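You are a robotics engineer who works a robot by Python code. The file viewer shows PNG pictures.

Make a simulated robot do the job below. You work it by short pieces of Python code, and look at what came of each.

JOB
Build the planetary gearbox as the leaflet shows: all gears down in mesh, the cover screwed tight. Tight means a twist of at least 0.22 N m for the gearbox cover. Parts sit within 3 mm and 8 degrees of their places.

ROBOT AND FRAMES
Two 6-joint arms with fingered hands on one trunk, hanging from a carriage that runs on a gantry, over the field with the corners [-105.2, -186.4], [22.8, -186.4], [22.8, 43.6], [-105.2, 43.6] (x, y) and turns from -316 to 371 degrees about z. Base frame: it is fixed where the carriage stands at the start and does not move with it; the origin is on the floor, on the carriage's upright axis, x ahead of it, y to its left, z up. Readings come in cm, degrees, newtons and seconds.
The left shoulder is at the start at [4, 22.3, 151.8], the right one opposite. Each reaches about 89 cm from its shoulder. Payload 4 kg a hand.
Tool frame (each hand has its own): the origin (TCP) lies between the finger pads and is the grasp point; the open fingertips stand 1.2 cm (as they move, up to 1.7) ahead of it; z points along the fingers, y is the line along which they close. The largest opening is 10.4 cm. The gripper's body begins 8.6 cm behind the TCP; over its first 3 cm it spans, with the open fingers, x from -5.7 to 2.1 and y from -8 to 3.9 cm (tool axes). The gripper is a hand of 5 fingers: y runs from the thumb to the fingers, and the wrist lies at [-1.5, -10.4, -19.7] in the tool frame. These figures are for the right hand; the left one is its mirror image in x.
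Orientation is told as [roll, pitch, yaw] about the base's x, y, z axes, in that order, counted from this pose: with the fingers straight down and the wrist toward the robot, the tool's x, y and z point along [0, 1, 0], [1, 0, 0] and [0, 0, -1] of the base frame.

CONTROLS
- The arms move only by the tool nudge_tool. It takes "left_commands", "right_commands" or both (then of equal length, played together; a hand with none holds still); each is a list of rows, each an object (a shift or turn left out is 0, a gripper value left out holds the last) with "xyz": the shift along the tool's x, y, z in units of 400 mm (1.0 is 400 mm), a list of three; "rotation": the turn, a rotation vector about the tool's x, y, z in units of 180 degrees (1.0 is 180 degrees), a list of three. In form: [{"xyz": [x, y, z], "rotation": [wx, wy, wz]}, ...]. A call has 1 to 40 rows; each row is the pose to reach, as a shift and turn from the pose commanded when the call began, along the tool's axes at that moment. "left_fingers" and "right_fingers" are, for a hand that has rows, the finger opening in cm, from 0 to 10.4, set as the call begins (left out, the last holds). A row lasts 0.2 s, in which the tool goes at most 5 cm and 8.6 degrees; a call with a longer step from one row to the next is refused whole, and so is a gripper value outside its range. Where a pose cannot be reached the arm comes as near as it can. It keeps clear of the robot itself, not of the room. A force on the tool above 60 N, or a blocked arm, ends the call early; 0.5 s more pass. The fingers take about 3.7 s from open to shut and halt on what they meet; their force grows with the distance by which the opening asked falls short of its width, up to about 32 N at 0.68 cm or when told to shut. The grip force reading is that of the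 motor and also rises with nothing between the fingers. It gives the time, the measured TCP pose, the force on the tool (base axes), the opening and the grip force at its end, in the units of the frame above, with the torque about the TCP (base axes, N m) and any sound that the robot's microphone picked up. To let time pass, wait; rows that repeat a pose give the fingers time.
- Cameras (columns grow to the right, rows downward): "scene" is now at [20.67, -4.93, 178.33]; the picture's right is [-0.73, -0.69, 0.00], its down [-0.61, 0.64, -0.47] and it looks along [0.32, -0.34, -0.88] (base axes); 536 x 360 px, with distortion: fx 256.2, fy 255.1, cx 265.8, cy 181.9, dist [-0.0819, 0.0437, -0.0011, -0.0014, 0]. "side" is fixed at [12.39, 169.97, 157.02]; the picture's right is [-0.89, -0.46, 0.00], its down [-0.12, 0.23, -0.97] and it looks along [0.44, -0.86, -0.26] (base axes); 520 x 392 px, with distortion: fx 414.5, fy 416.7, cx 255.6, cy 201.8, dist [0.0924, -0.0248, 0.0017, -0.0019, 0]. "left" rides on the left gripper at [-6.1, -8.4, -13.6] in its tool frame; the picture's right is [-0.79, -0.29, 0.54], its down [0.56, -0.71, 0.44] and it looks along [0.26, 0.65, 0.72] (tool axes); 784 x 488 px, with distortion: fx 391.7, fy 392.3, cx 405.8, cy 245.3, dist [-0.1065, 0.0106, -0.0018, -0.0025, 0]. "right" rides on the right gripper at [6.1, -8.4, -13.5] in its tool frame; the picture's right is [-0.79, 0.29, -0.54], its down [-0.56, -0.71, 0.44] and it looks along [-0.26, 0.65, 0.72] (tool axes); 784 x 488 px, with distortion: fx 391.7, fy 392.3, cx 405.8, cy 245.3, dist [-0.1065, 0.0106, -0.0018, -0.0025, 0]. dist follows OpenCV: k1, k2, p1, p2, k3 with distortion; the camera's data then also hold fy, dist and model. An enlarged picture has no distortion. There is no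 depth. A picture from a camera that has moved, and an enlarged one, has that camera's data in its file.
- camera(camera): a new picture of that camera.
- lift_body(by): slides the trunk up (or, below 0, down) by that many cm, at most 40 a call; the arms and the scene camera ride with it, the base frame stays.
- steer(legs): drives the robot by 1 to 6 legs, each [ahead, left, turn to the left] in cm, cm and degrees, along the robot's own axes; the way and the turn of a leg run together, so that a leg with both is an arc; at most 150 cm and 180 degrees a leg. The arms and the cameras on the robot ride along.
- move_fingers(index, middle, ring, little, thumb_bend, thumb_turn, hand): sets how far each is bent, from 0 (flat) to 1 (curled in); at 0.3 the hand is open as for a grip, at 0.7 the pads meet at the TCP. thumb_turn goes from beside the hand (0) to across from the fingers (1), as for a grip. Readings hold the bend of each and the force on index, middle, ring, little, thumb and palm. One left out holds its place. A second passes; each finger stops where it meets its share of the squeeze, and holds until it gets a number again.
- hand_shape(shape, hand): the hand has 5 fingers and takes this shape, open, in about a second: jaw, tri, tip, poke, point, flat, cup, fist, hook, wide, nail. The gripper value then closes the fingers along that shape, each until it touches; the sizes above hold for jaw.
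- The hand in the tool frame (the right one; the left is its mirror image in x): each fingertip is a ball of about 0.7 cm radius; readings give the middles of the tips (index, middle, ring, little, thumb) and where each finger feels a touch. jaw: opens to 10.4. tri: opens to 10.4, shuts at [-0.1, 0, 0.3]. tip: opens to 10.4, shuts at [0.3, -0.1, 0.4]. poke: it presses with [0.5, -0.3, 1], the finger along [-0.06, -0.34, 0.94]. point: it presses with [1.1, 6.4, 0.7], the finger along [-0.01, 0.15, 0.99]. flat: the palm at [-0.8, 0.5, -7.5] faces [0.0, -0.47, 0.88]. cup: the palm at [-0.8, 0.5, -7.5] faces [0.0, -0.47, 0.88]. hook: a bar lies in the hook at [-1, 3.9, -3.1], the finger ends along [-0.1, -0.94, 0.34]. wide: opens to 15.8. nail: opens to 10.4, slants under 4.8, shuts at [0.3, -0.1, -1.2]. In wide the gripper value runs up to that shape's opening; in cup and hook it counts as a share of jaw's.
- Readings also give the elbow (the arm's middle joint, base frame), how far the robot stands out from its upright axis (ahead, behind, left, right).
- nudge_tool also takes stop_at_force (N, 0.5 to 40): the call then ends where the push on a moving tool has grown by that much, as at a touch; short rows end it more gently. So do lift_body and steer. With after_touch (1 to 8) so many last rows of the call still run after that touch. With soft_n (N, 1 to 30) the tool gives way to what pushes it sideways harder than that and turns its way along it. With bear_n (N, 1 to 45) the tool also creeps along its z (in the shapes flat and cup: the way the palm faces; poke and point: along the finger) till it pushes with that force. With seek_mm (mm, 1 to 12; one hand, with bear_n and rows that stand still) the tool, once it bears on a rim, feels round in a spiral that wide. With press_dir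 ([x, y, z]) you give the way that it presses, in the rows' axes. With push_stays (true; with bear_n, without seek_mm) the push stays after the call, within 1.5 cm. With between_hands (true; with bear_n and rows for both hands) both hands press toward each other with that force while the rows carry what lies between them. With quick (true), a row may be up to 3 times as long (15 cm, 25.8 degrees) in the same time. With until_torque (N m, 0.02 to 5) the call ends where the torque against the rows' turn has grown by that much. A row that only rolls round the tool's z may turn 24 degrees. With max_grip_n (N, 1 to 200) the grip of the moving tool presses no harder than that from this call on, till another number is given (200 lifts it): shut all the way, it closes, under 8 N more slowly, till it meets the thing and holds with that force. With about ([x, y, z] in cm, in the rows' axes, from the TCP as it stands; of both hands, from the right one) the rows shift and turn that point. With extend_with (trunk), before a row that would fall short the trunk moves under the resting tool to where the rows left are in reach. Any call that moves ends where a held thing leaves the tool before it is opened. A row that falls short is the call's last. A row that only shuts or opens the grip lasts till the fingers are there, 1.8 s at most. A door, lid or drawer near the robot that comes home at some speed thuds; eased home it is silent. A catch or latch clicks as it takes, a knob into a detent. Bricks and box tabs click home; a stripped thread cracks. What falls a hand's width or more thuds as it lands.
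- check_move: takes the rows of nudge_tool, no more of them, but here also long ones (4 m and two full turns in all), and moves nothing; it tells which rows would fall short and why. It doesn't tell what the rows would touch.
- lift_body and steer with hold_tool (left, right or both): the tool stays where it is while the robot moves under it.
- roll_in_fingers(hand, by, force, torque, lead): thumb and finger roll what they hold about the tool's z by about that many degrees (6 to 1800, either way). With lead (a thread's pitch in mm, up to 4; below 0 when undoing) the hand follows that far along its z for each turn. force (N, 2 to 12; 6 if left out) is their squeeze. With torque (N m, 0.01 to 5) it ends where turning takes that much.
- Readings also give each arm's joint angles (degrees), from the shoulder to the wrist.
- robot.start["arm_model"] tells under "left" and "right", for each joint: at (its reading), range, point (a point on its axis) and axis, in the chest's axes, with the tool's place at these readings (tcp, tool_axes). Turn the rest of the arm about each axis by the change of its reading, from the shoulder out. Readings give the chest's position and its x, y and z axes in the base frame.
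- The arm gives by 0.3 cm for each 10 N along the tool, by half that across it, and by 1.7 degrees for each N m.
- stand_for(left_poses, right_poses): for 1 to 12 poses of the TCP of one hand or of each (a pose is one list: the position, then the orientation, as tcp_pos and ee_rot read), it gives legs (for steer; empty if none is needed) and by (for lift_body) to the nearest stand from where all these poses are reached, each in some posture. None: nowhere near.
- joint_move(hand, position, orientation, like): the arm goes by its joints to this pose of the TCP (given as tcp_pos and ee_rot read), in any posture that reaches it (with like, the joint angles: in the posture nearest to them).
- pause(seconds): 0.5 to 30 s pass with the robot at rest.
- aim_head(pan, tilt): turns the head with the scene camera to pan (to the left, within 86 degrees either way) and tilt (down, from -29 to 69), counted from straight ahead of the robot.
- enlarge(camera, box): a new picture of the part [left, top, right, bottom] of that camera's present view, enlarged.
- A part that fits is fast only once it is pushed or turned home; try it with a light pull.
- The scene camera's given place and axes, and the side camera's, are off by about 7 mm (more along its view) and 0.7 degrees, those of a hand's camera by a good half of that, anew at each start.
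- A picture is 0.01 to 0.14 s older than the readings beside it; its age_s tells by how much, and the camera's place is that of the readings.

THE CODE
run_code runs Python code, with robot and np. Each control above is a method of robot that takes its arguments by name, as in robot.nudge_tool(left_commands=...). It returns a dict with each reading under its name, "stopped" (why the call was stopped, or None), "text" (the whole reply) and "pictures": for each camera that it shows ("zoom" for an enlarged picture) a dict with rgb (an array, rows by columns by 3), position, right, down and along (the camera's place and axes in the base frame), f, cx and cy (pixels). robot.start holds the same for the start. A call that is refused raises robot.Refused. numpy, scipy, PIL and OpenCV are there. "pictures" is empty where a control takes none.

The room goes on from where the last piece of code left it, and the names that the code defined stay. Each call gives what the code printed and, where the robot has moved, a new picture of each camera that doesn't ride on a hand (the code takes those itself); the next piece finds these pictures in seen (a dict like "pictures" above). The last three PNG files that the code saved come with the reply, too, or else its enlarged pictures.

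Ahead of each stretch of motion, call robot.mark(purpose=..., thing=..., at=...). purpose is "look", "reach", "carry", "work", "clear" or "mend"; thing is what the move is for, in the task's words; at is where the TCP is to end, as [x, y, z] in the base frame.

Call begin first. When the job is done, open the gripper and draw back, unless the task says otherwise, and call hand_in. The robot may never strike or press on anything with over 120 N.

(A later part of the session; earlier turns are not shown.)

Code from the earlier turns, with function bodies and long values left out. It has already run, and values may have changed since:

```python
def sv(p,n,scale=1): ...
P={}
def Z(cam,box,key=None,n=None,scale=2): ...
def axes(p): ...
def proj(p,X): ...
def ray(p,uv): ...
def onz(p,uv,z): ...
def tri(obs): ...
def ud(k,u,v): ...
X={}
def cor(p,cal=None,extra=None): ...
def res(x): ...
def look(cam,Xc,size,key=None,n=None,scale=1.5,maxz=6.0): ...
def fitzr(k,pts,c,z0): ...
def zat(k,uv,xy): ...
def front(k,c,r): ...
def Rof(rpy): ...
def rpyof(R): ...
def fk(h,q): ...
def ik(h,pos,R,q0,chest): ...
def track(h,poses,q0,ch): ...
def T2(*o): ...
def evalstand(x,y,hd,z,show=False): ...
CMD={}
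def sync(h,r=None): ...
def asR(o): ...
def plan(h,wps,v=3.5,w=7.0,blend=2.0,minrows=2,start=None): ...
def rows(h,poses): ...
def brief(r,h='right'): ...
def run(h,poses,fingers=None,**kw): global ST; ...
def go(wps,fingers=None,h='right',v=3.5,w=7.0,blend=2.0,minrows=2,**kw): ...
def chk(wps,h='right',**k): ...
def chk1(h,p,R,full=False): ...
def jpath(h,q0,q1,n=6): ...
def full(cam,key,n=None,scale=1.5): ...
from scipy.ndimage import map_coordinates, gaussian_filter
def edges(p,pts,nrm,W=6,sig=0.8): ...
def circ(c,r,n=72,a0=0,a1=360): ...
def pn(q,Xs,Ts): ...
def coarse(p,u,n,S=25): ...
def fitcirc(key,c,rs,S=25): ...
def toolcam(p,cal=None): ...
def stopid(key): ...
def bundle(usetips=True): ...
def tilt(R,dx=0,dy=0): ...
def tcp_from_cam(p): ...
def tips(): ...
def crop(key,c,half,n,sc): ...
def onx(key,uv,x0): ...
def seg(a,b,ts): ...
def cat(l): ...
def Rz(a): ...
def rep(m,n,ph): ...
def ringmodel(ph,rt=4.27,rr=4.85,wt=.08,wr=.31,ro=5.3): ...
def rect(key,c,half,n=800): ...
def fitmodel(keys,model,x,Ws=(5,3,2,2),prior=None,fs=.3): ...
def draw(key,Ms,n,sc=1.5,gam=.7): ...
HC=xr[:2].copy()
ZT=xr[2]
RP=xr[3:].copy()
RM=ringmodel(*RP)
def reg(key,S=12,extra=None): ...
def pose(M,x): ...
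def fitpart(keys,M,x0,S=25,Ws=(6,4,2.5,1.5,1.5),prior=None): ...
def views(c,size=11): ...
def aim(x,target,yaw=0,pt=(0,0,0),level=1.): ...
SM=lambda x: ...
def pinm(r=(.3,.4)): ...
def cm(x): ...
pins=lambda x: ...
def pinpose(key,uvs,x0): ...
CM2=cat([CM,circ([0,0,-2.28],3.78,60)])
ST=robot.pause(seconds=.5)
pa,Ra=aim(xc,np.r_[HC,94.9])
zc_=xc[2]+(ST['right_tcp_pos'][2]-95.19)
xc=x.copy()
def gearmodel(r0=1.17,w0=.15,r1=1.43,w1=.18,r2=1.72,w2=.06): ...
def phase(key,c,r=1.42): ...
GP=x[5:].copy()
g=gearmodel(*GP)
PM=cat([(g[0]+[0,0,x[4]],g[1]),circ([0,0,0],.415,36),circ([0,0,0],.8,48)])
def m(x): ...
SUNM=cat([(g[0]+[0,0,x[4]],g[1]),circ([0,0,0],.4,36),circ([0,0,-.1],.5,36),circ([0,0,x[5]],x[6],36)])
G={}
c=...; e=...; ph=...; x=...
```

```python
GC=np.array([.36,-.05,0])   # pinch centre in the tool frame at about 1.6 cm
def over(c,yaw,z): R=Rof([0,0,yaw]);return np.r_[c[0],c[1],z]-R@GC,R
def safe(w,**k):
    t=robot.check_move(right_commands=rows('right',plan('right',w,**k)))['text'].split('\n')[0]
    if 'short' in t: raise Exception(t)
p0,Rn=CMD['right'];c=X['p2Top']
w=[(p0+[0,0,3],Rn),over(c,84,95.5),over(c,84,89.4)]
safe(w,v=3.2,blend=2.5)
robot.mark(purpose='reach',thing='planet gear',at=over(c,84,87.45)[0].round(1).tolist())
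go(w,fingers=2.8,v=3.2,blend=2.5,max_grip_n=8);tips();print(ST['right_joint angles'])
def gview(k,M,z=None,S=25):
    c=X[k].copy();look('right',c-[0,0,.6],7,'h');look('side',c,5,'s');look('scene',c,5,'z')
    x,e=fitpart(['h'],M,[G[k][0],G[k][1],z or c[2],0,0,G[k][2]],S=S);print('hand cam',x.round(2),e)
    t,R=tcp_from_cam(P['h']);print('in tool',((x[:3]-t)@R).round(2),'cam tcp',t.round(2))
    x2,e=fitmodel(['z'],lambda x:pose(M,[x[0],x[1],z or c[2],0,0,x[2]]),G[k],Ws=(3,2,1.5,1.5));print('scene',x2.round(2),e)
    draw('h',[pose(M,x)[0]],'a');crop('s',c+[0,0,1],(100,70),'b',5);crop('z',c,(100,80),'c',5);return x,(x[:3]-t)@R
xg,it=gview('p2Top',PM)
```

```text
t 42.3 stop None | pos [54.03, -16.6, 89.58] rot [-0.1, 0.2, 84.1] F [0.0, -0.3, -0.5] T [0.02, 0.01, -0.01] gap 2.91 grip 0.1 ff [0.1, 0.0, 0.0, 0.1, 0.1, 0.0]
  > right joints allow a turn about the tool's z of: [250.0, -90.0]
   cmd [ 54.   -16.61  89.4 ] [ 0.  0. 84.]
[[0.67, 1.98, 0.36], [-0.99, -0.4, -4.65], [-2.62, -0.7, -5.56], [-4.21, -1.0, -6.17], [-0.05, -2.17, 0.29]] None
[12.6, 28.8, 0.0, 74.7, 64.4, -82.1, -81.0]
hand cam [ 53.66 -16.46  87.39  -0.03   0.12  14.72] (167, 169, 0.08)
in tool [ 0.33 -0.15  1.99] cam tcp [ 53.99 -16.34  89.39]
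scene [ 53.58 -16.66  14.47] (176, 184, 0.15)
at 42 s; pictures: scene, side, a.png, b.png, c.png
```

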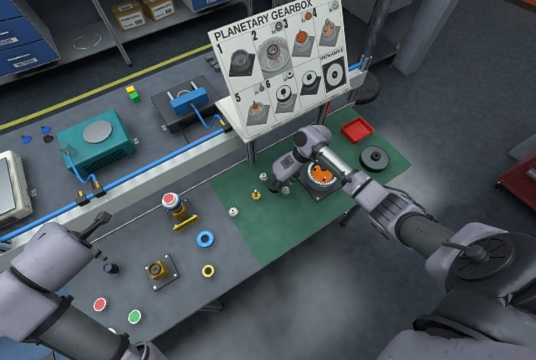

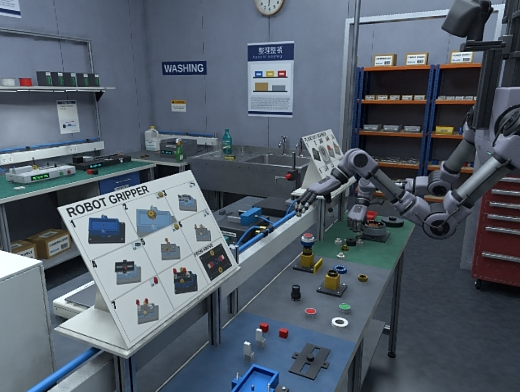

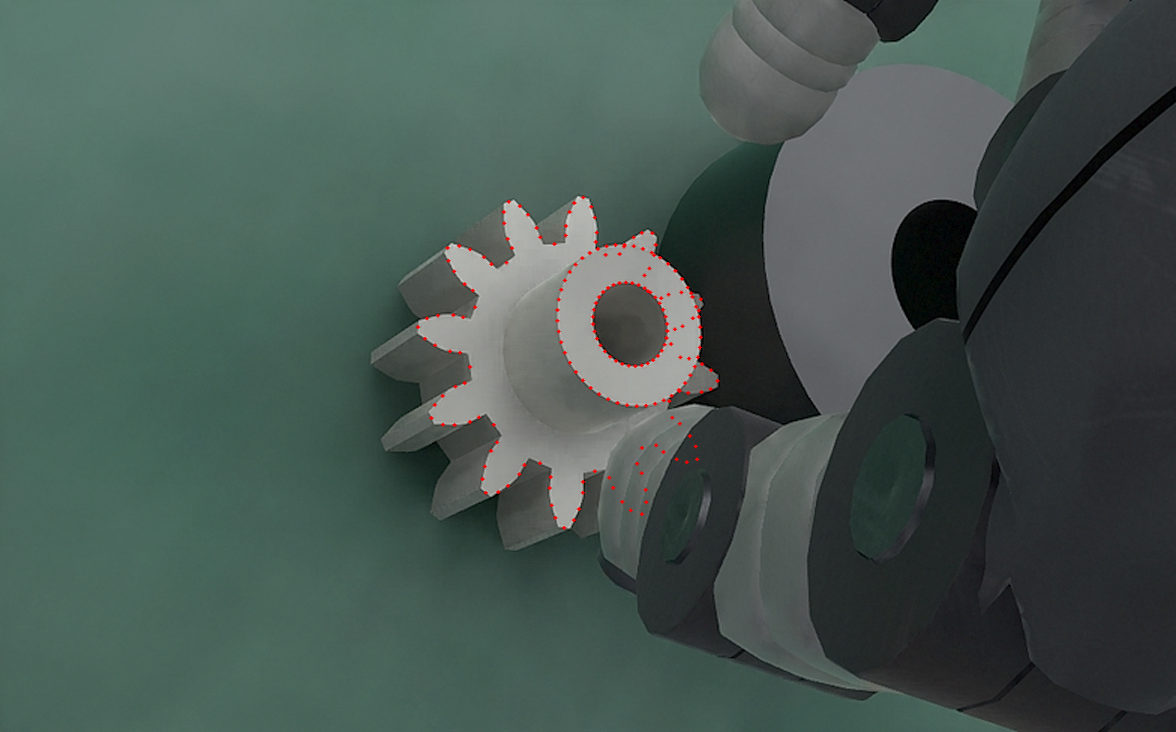

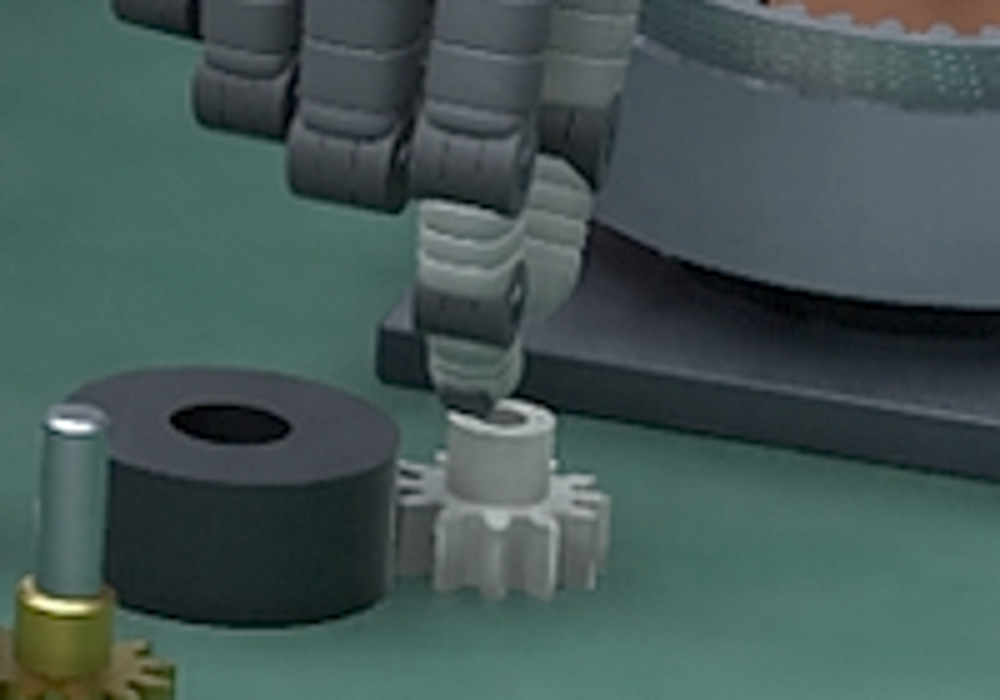

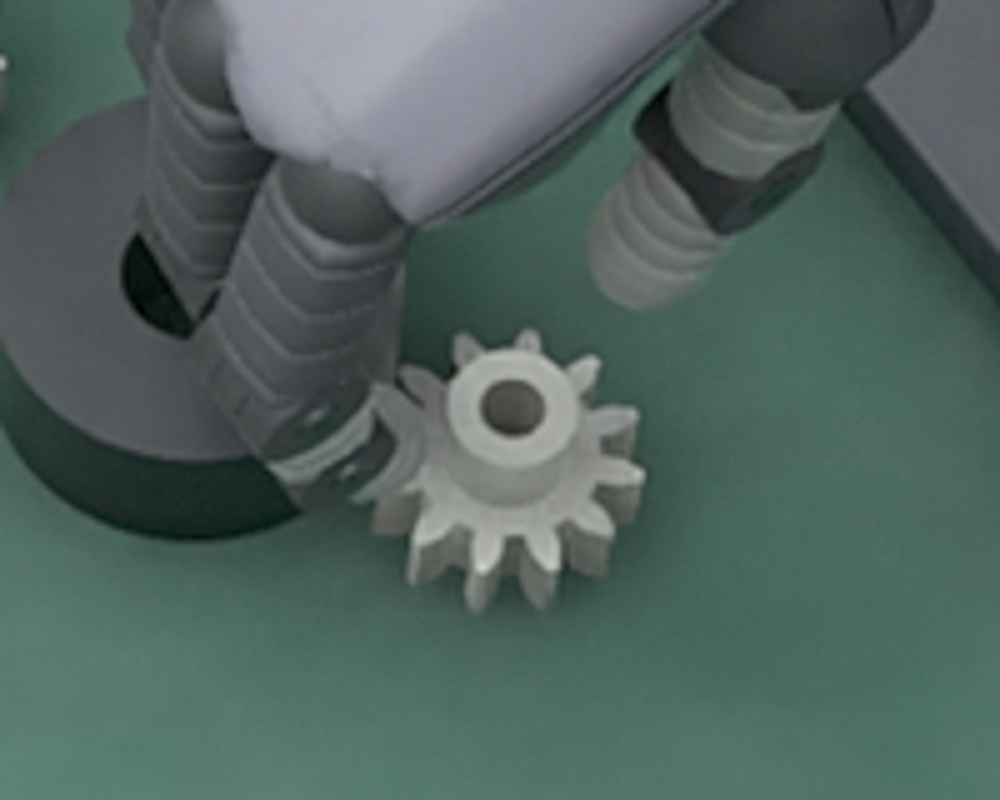

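```python
GC=np.array([.31,-.07,0])
p0,Rn=CMD['right']
go([(p0+Rn@(it-GC-[0,0,.02]),Rn)],v=.6,stop_at_force=3);tips()
xg,it=gview('p2Top',PM)
if abs(it[2])<.14 and np.linalg.norm((it-GC)[:2])<.22:
    run('right',[CMD['right']]*5,fingers=0,max_grip_n=9);tips()
    xg,it=gview('p2Top',PM)
```

```text
t 43.7 stop None | pos [53.9, -16.78, 87.71] rot [0.0, 0.2, 84.0] F [1.1, -0.6, 0.6] T [0.04, -0.01, -0.01] gap 2.91 grip 0.0 ff [0.1, 0.1, 0.0, 0.0, 0.1, 0.0]
  > right joints allow a turn about the tool's z of: [250.0, -60.0]
   cmd [ 53.97 -16.69  87.43] [ 0.  0. 84.]
[[0.67, 1.98, 0.36], [-0.99, -0.4, -4.65], [-2.62, -0.7, -5.56], [-4.21, -1.0, -6.17], [-0.05, -2.17, 0.29]] None
hand cam [ 53.61 -16.57  87.4    0.02   0.07  14.69] (158, 158, 0.1)
in tool [ 0.25 -0.01  0.17] cam tcp [ 53.86 -16.58  87.58]
scene [ 53.6  -16.67  14.58] (174, 183, 0.14)
at 44 s; pictures: scene, side, a.png, b.png, c.png
```

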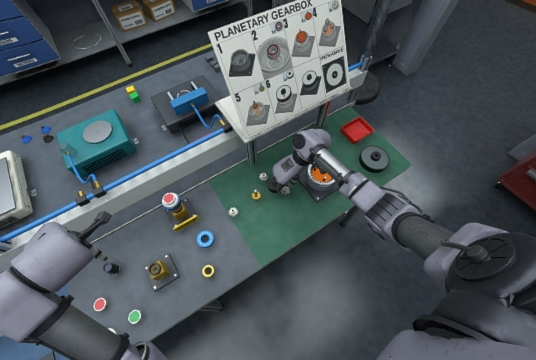

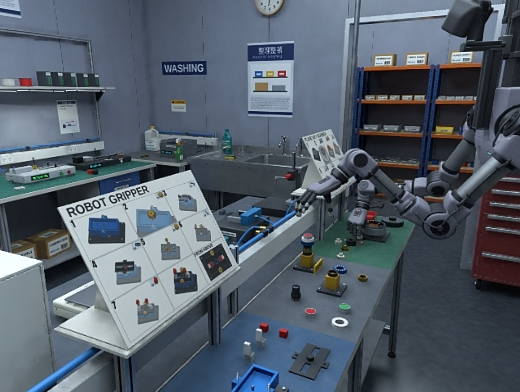

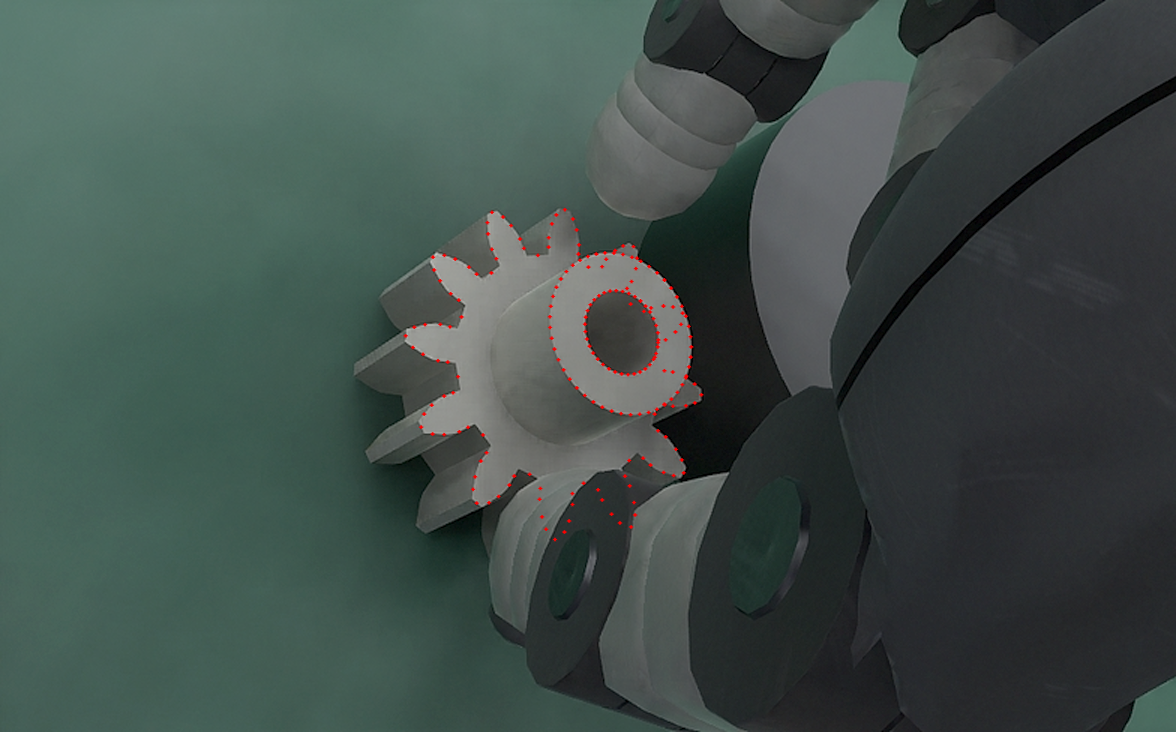

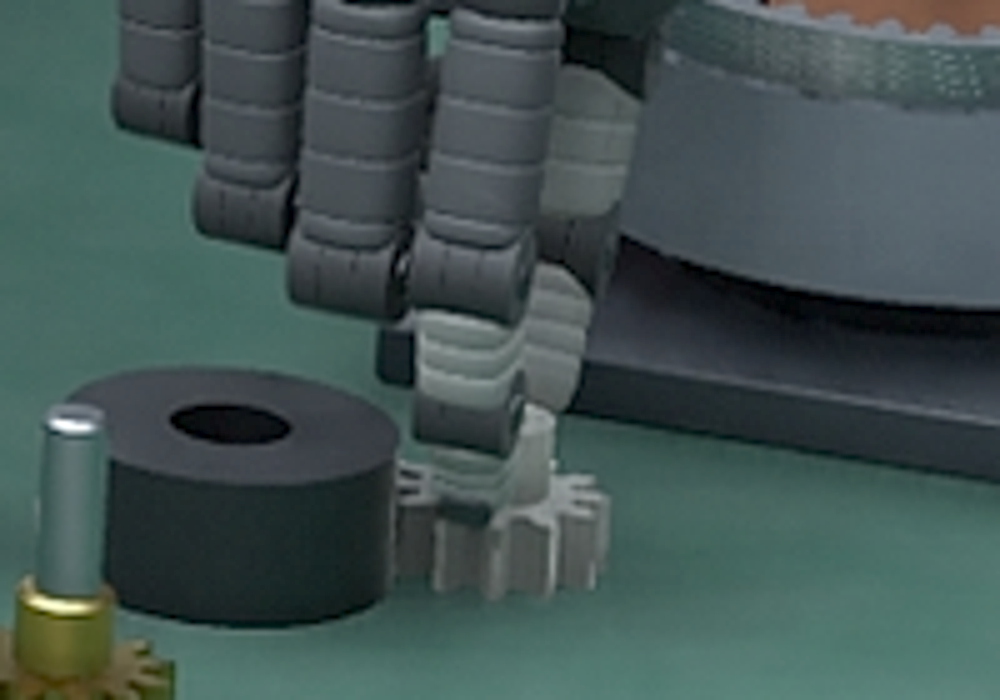

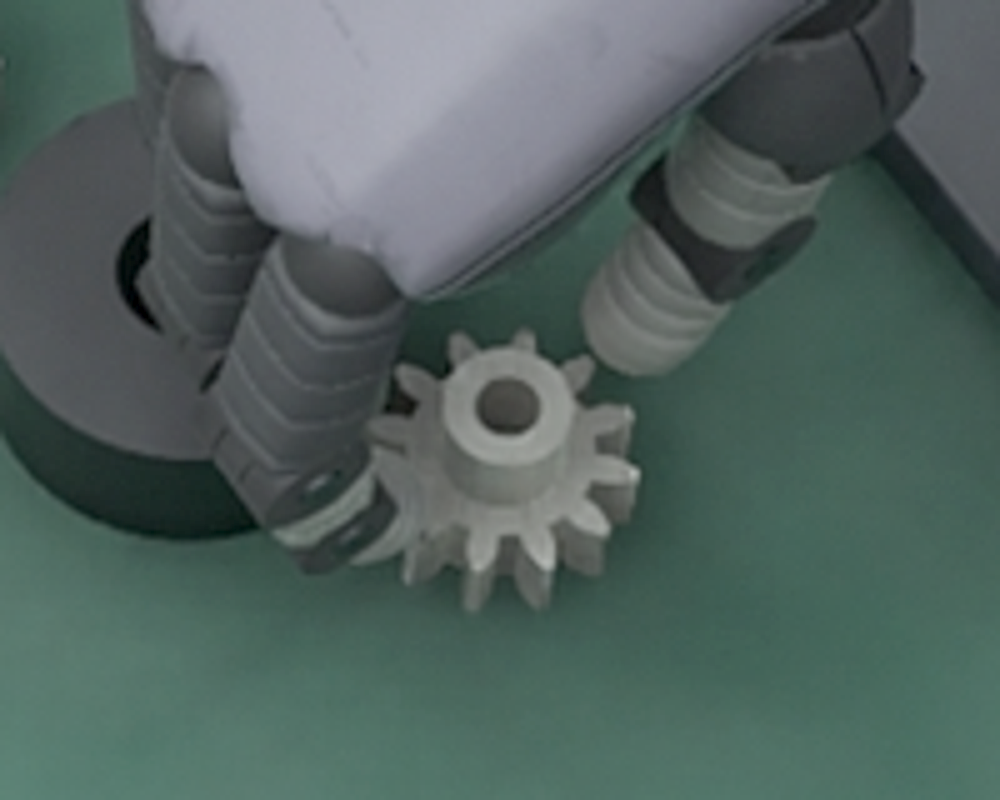

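```python
p0,Rn=CMD['right']
run('right',[(p0-[0,0,.18],Rn)]*6,fingers=0,max_grip_n=9);tips()
xg,it=gview('p2Top',PM)
```

```text
t 45.4 stop None | pos [53.88, -16.71, 87.43] rot [-0.1, 0.3, 84.0] F [0.5, -0.2, 0.3] T [-0.01, 0.03, 0.03] gap 1.31 grip 9.4 ff [7.6, 0.1, 0.0, 0.0, 7.5, 0.1]
  > right joints allow a turn about the tool's z of: [250.0, -60.0]
   cmd [ 53.97 -16.69  87.25] [ 0.  0. 84.]
[[0.63, 1.13, 0.31], [-0.92, -0.32, -5.34], [-2.65, -0.66, -6.05], [-4.17, -0.99, -6.8], [-0.25, -1.16, 0.34]] [[0.55, 0.76, 0.24], None, None, None, [-0.06, -0.76, 0.29]]
hand cam [ 53.85 -16.57  87.46  -0.21   0.59  15.49] (76, 79, 0.12)
in tool [ 0.16  0.   -0.17] cam tcp [ 54.01 -16.59  87.29]
scene [ 53.71 -16.73   8.32] (91, 105, 0.16)
at 45 s; pictures: scene, side, a.png, b.png, c.png
```

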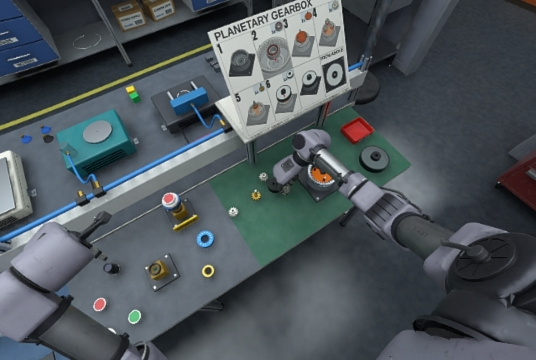

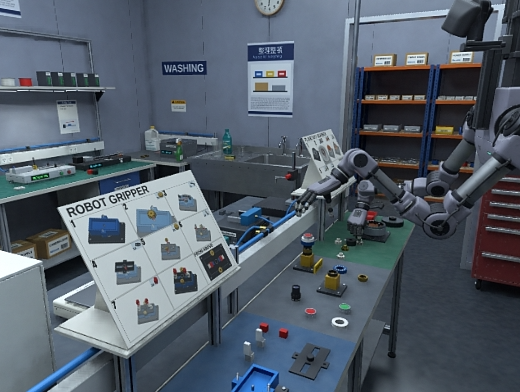

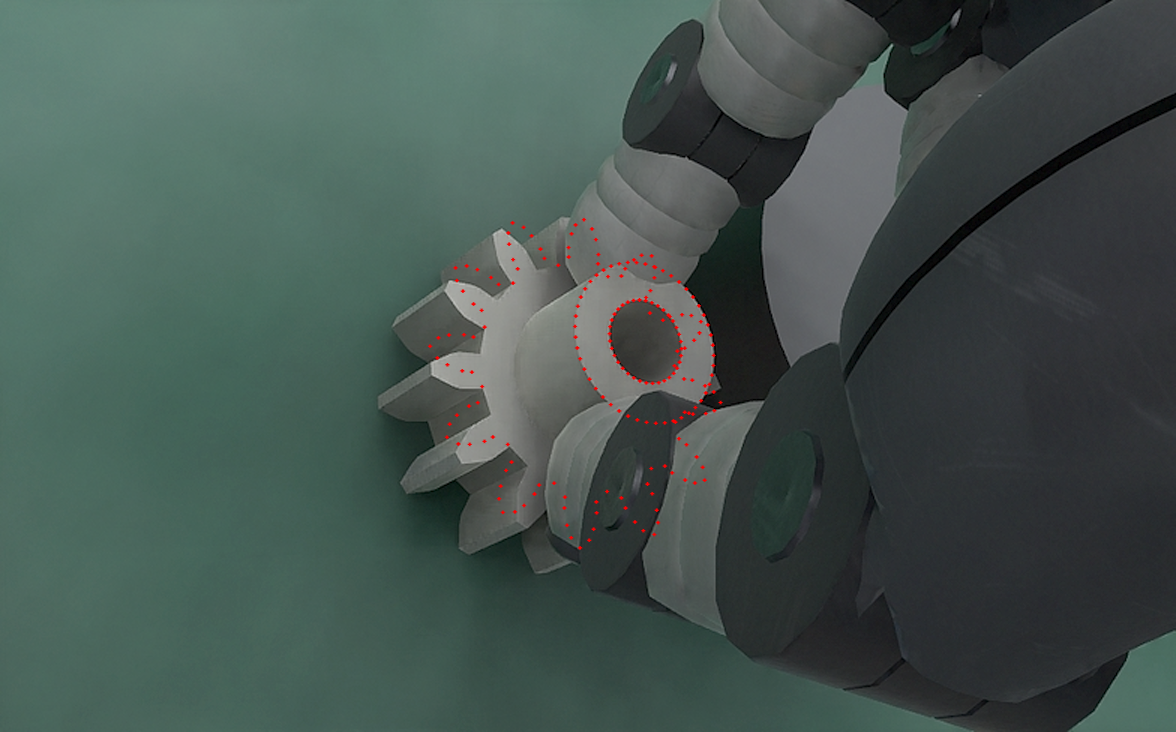

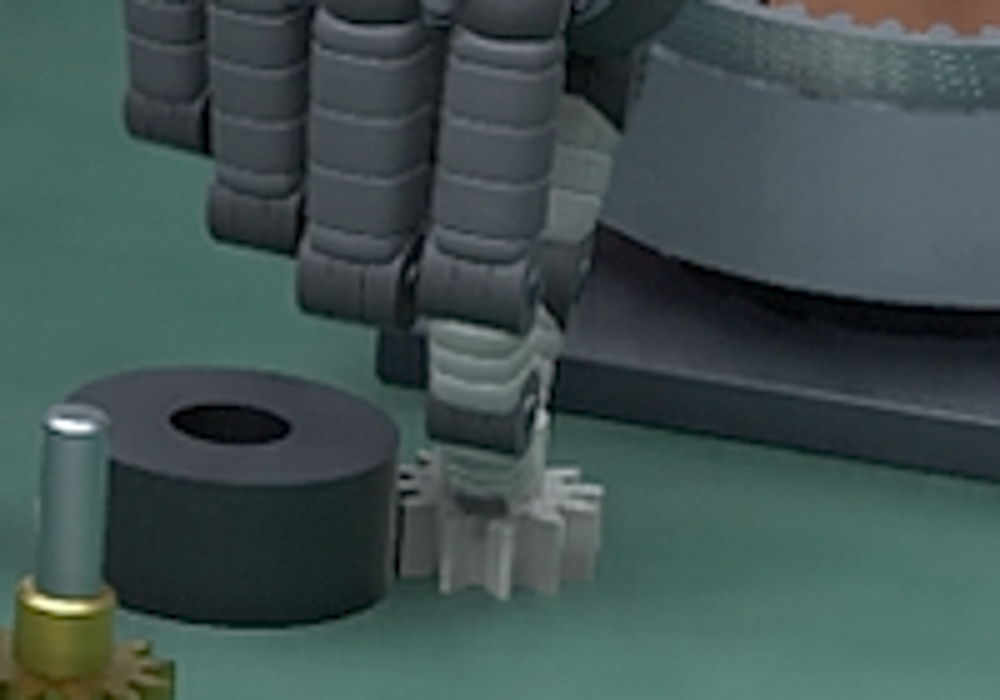

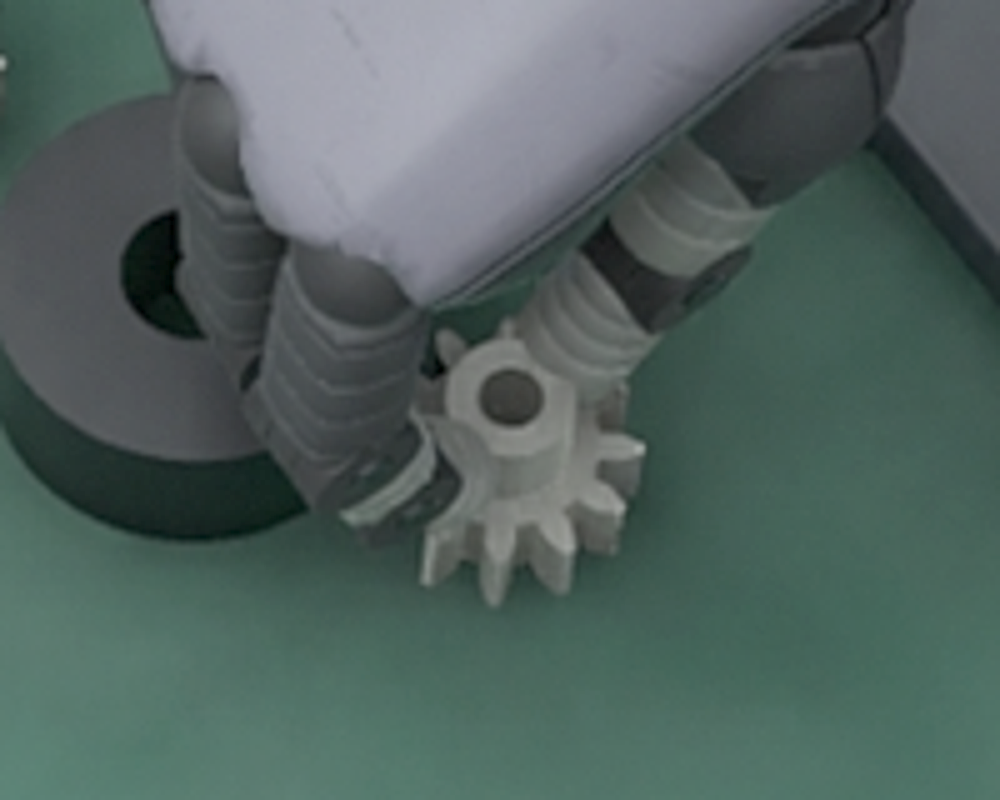

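```python
gt=gearmodel(*GP)
vert=rep(cat([seg([GP[4],s*GP[5],0],[GP[4],s*GP[5],-1.2],[.2,.5,.8]) for s in(1,-1)]),12,0)
def gearM(ztop,extra): return cat([(gt[0]+[0,0,ztop],gt[1]),(gt[0]+[0,0,ztop-1.2],gt[1]),(vert[0]+[0,0,ztop],vert[1]),extra])
HUB=cat([circ([0,0,0],.415,36),circ([0,0,0],.8,48)]);PM2=gearM(-1.2,HUB)
SHUB=cat([circ([0,0,0],.4,36),circ([0,0,-.1],.5,36)]);SM2=gearM(-3.96,cat([SHUB,circ([0,0,-2.76],.65,36)]))
def fitgear(keys,x0,M=PM2,H=HUB,S=30,dph=np.arange(-15,15,3.),tilts=((0,0),)):
    x0=np.array(x0,float);p=P[keys[0]];q=cor(p)
    u,n=pn(q,*pose(H,x0));d=coarse(p,u,n,S);x0[:3]=onz(q,proj(q,x0[:3])[0]+d,x0[2])
    R=[]
    for t in tilts:
        for a in dph:
            x=x0+[0,0,0,t[0],t[1],a]
            R.append(fitmodel(keys[:1],lambda x:pose(M,x),x,Ws=(7,4,2.5,1.5),prior=lambda x:np.array([(x[2]-x0[2])*2])))
    x,e=max(R,key=lambda r:r[1][0])
    x,e2=fitmodel(keys,lambda x:pose(M,x),x,Ws=(2.5,2,1.5,1.5));return x,(e,e2)
xg,e=fitgear(['h'],xg);print(xg.round(2),e);draw('h',[pose(PM2,xg)[0]],'a')
GAP=RP[0]-5
def pphase(th): return 3*GAP-2*th
def wrap(a,c=0,m=30): return (a-c+m/2)%m-m/2+c
pin=pins(xc)[2];dy=wrap(pphase(xc[5])-xg[5],-25);print(pin,dy)
xg[:3]=CMD['right'][0]+CMD['right'][1]@it
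pa,Ra=aim(xg,pin+[0,0,2.9],yaw=dy)
p0,Rn=CMD['right']
w=[(p0+[-.25,-.15,3],Rn),(p0+[-.5,-.6,9.6],Rn),(pa+[0,0,1.6],Ra),(pa,Ra)]
safe(w,v=2.4,blend=2.5)
robot.mark(purpose='carry',thing='planet gear',at=(pa-[0,0,2.8]).round(1).tolist())
go(w,v=2.4,blend=2.5);tips()
def hview(xg0,M=PM2,H=HUB,car=True,**k):
    global xc
    views(np.r_[HC,92],13)
    look('right',np.array(xg0[:3])-[0,0,1 if M is PM2 else 2.5],7,'g');P['g']['position']=P['h']['position']
    if car:
        xc,e=fitpart(['h','z'],CM2,xc,S=0,Ws=(6,4,3,2,1.5,1.5));print('carrier',xc.round(3),e)
    x,e=fitgear(['g','z'],xg0,M,H,**k);print('gear',x.round(3),e)
    draw('h',[RM[0]+np.r_[HC,ZT],pose(CM2,xc)[0]],'a');draw('g',[pose(M,x)[0]],'b');crop('s',np.r_[HC,93],(130,90),'c',4)
    return x
xg=hview([*(pin+[0,0,2.9]),0,0,pphase(xc[5])])
```

```text
[ 53.87 -16.55  87.41  -0.29   0.15  22.78] ((189, 195, 0.1), (189, 197, 0.11))
[ 50.40587117 -33.39390125  92.68299789] -26.255777583044477
t 48.7 stop None | pos [50.59, -33.4, 95.39] rot [0.1, -0.3, 58.0] F [-0.6, -0.2, -0.3] T [0.0, 0.0, 0.02] gap 1.42 grip 8.8 ff [7.7, 0.1, 0.0, 0.1, 7.7, 0.1]
  > right joints allow a turn about the tool's z of: [190.0, -70.0]
   cmd [ 50.54 -33.48  95.41] [-0.1 -0.3 57.7]
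[[0.54, 1.22, 0.27], [-0.93, -0.19, -5.73], [-2.72, -0.47, -6.46], [-4.33, -0.75, -7.0], [-0.19, -1.21, 0.26]] [[0.53, 0.67, 0.35], None, None, None, [0.04, -0.69, 0.17]]
h (array([0.125, 0.078, 0.02 ]), (291, 297, 0.12))
s (array([-0.017,  0.006, -0.029]), (364, 384, 0.12))
z (array([-0.062, -0.041, -0.   ]), (353, 364, 0.15))
carrier [ 50.326 -30.389  92.671   0.053   0.032  31.6  ] (222, 259, 0.22)
gear [ 50.414 -33.231  95.496  -0.558   0.479 -63.449] ((186, 192, 0.09), (301, 377, 0.24))
at 49 s; pictures: scene, side, a.png, b.png, c.png
```

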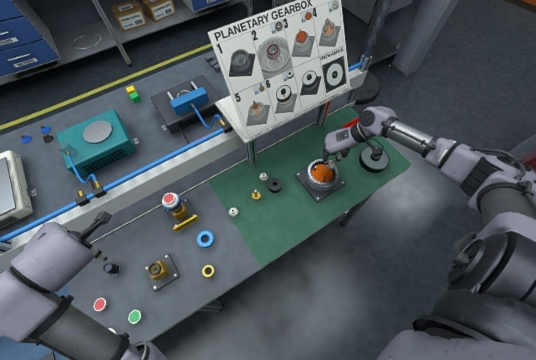

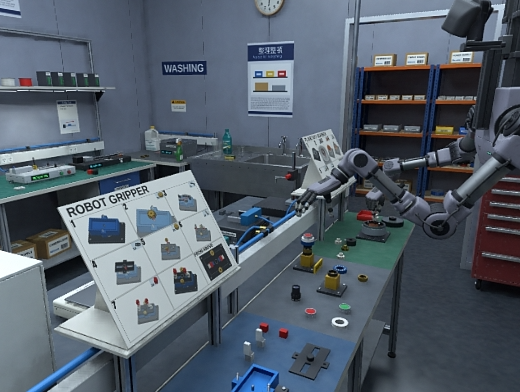

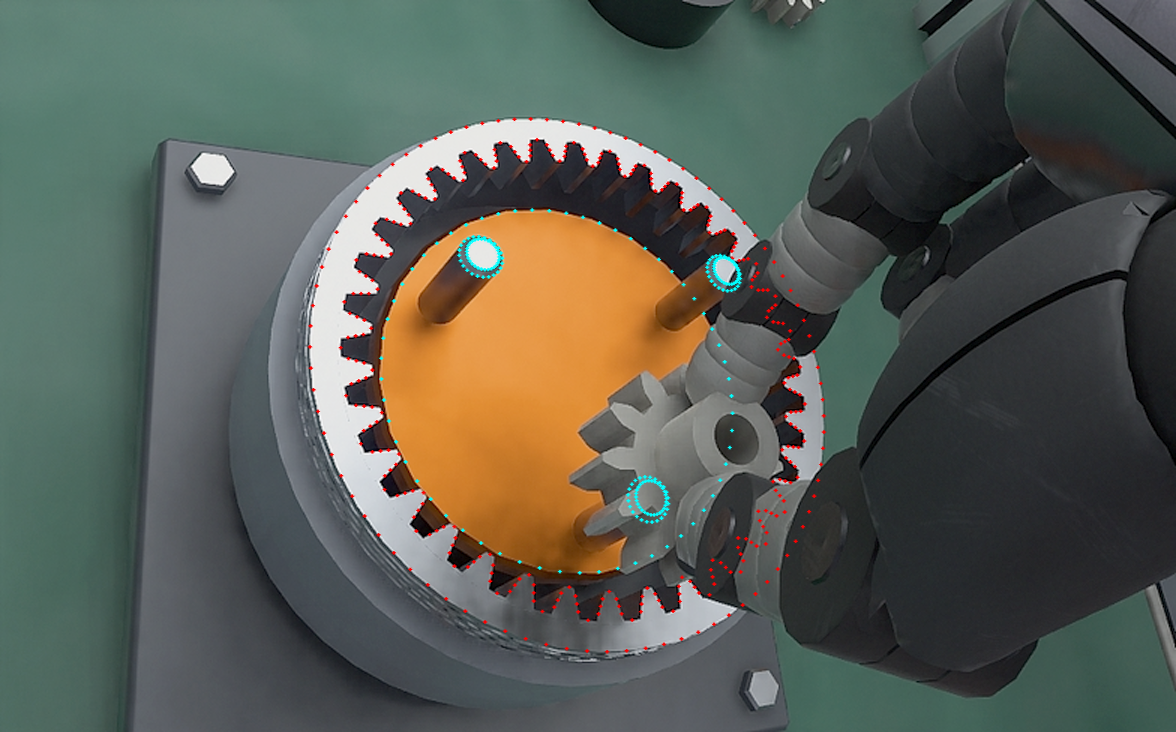

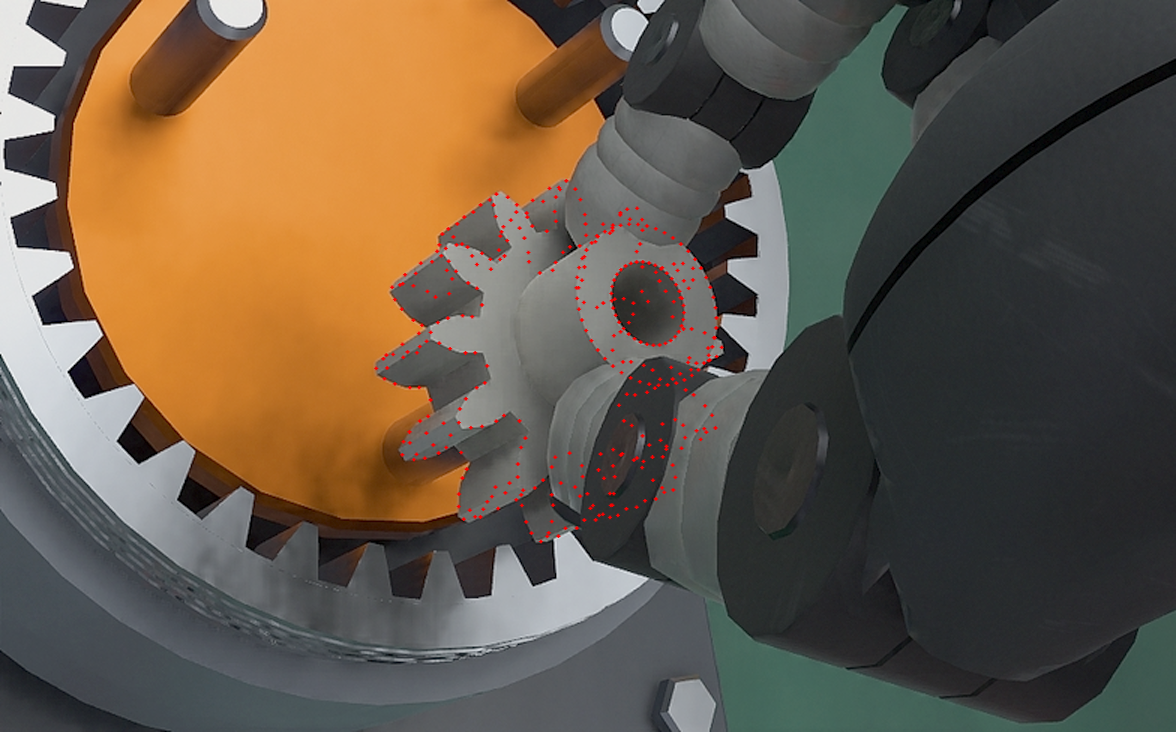

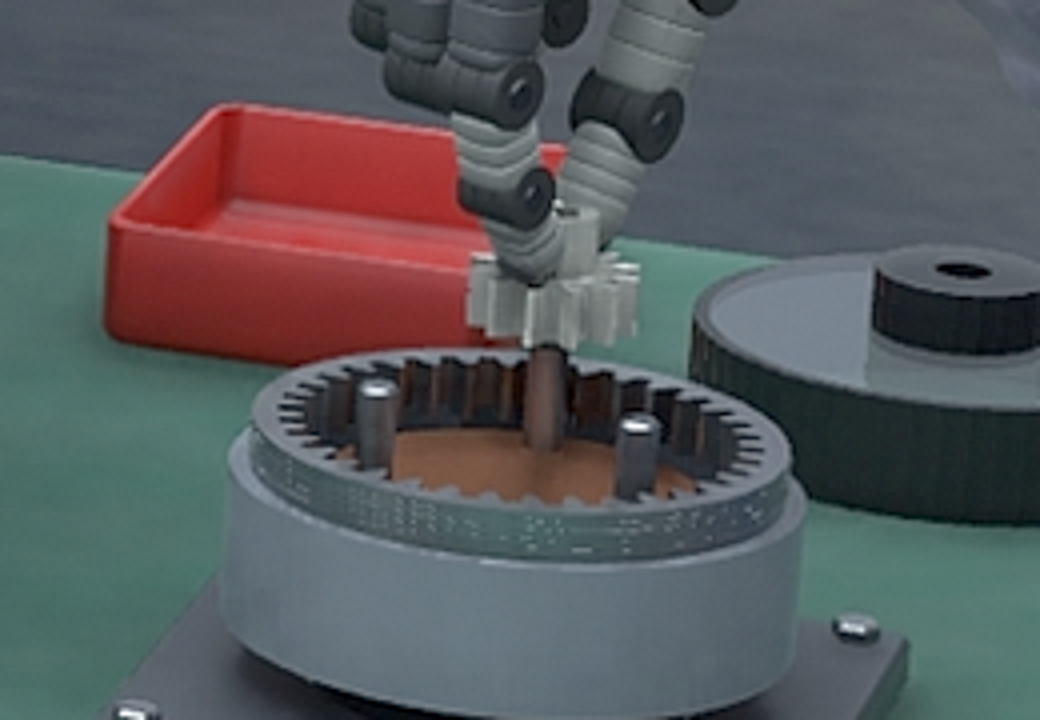

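```python
def thread(i,z=94.25):
    global xg
    pin=pins(xc)[i];z0=ST['right_tcp_pos'][2]
    pa,Ra=aim(xg,np.r_[pin[:2],xg[2]-.12],yaw=wrap(pphase(xc[5])-xg[5]))
    go([(pa,Ra),(pa-[0,0,xg[2]-.12-z],Ra)],v=.3,blend=.1,stop_at_force=2.5);tips()
    xg=hview([pin[0],pin[1],xg[2]+ST['right_tcp_pos'][2]-z0,0,0,pphase(xc[5])],dph=[-6,-3,0,3,6])
    print('pin',pins(xc)[i].round(3),'phase error',wrap(xg[5]-pphase(xc[5])))
thread(2)
```

```text
t 50.2 stop None | pos [50.56, -33.6, 94.23] rot [-0.1, -0.8, 58.0] F [0.8, 0.7, -0.9] T [0.04, 0.0, -0.03] gap 1.42 grip 9.3 ff [7.9, 0.0, 0.0, 0.1, 7.9, 0.0]
  > right joints allow a turn about the tool's z of: [200.0, -90.0]
   cmd [ 50.54 -33.64  94.16] [-0.2 -1.  57.7]
[[0.54, 1.22, 0.27], [-0.93, -0.19, -5.73], [-2.72, -0.47, -6.46], [-4.33, -0.75, -7.0], [-0.19, -1.21, 0.26]] [[0.46, 0.7, 0.3], None, None, None, [-0.04, -0.64, 0.17]]
h (array([ 0.101,  0.098, -0.049]), (268, 291, 0.14))
s (array([-0.018,  0.006, -0.028]), (331, 350, 0.12))
z (array([-0.056, -0.017, -0.011]), (346, 364, 0.15))
carrier [ 50.331 -30.458  92.666   0.044  -0.027  31.533] (211, 241, 0.17)
gear [ 50.449 -33.484  94.338  -0.225   0.442 -63.49 ] ((182, 196, 0.1), (311, 395, 0.25))
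pin [ 50.411 -33.457  92.664] phase error -0.16665783079248087
at 50 s; pictures: scene, side, a.png, b.png, c.png
```

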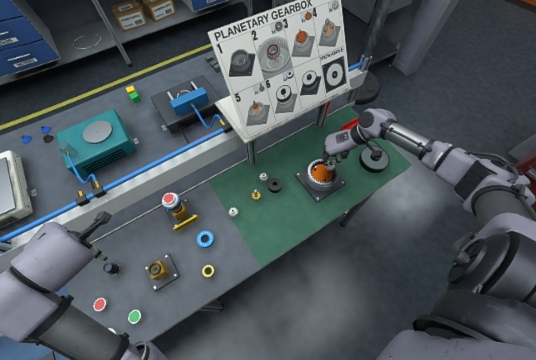

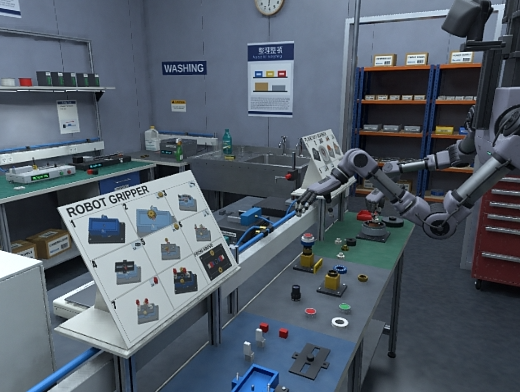

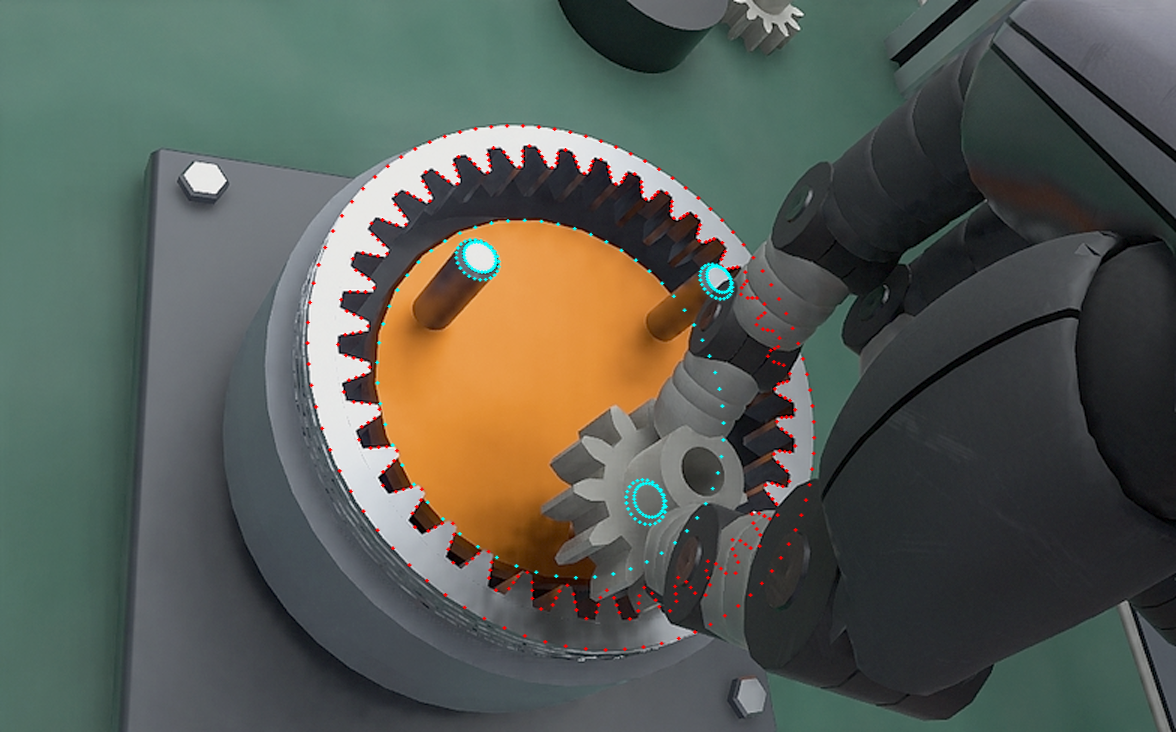

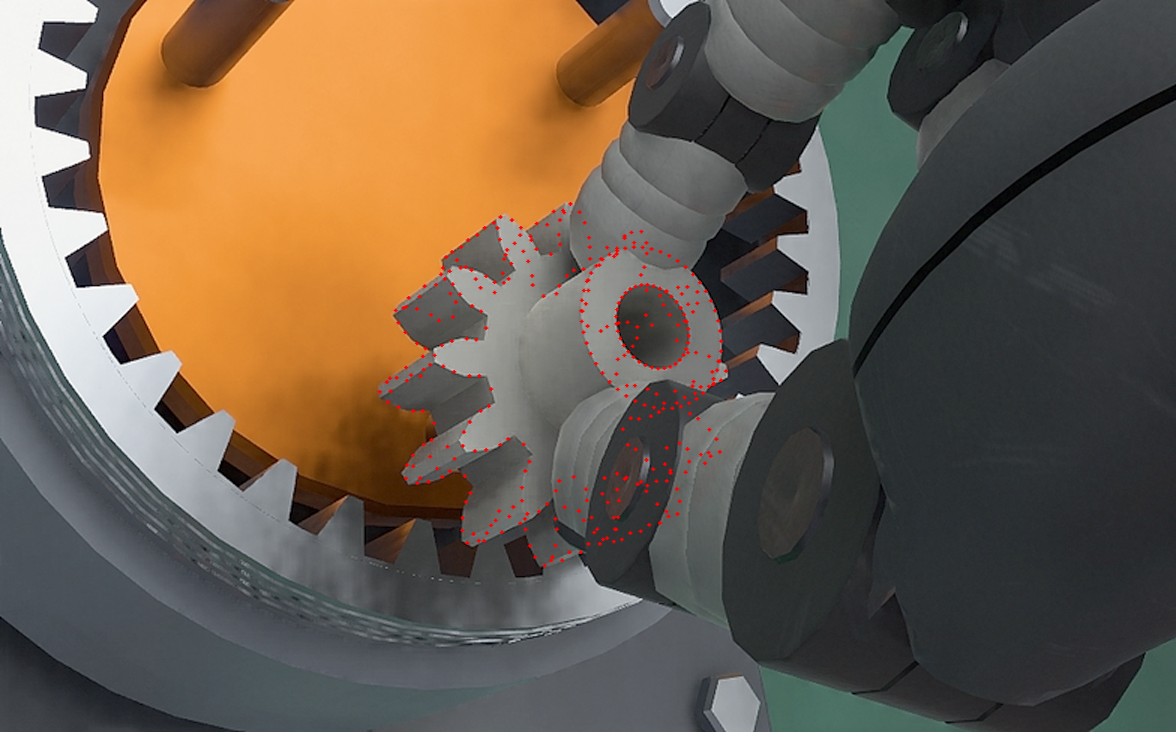

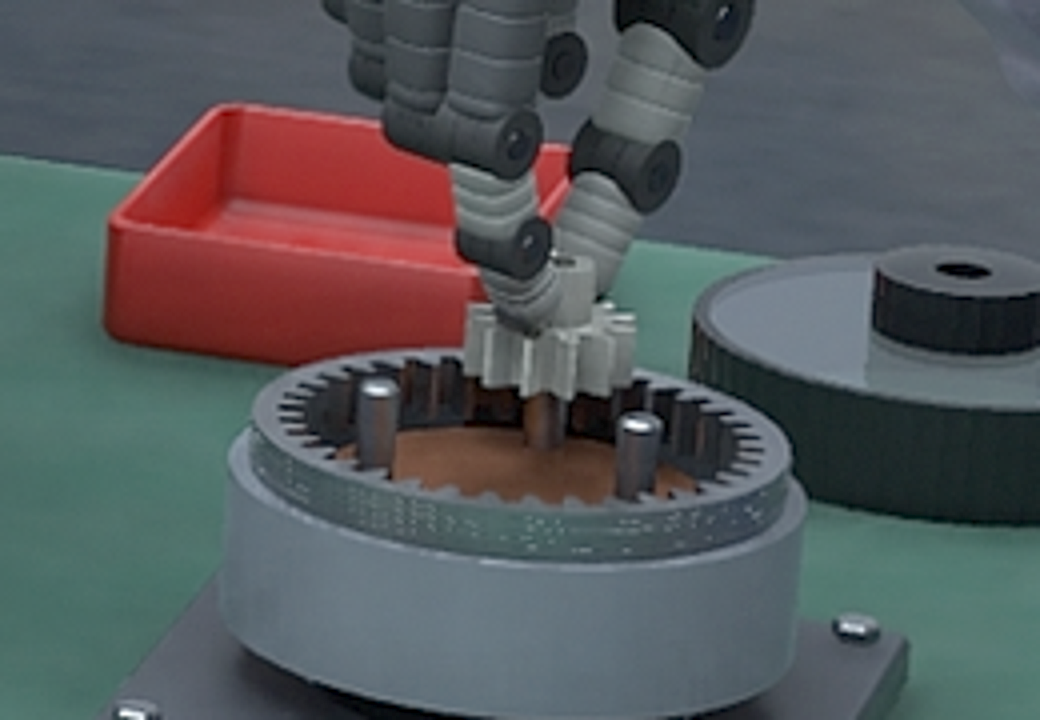

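```python
def seat(i):
    global xg
    pin=np.r_[HC,0]+Rz(xc[5]+120*i)@[3,0,0]
    pa,Ra=aim(xg,np.r_[(pin[:2]+xg[:2])/2,92.97],yaw=wrap(pphase(xc[5])-xg[5]),level=0);z0=ST['right_tcp_pos'][2]
    go([(pa,Ra)],v=.35,stop_at_force=2.5);tips()
    zz=xg[2]+ST['right_tcp_pos'][2]-z0
    if zz<93.3:
        robot.mark(purpose='clear',thing='planet gear',at=(pa+[0,0,3]).round(1).tolist())
        run('right',[CMD['right']],fingers=2.8);zz=92.82
    xg=hview([pin[0],pin[1],zz,0,0,pphase(xc[5])],dph=[-6,-3,0,3,6])
    print('pin',pins(xc)[i].round(3),'phase error',wrap(xg[5]-pphase(xc[5])))
seat(2)
```

```text
t 51.9 stop None | pos [50.41, -33.6, 93.04] rot [0.0, -0.8, 58.0] F [0.7, 0.8, 1.0] T [-0.01, 0.0, 0.01] gap 1.42 grip 9.2 ff [8.3, 0.0, 0.1, 0.0, 7.8, 0.0]
  > right joints allow a turn about the tool's z of: [210.0, -100.0]
   cmd [ 50.51 -33.61  92.79] [-0.2 -1.  57.9]
[[0.67, 1.22, 0.3], [-0.93, -0.19, -5.73], [-2.72, -0.47, -6.46], [-4.33, -0.75, -7.0], [-0.19, -1.21, 0.26]] [[0.52, 0.9, 0.36], None, None, None, [-0.04, -0.69, 0.29]]
t 53.4 stop None | pos [50.41, -33.6, 93.04] rot [-0.1, -0.8, 58.0] F [0.2, -0.3, 0.2] T [0.0, 0.0, 0.02] gap 2.57 grip 0.0 ff [0.1, 0.0, 0.0, 0.0, 0.1, 0.0]
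  > right joints allow a turn about the tool's z of: [210.0, -100.0]
   cmd [ 50.51 -33.61  92.79] [-0.2 -1.  57.9]
h (array([ 0.083,  0.033, -0.075]), (246, 261, 0.15))
s (array([-0.019,  0.005, -0.026]), (336, 359, 0.12))
z (array([-0.061, -0.024, -0.009]), (355, 380, 0.16))
carrier [ 50.321 -30.472  92.666   0.067   0.126  30.062] (204, 246, 0.21)
gear [ 50.355 -33.493  92.763   0.209   0.149 -62.302] ((196, 204, 0.08), (344, 425, 0.24))
pin [ 50.324 -33.472  92.663] phase error -1.9217990787479167
at 53 s; pictures: scene, side, a.png, b.png, c.png
```

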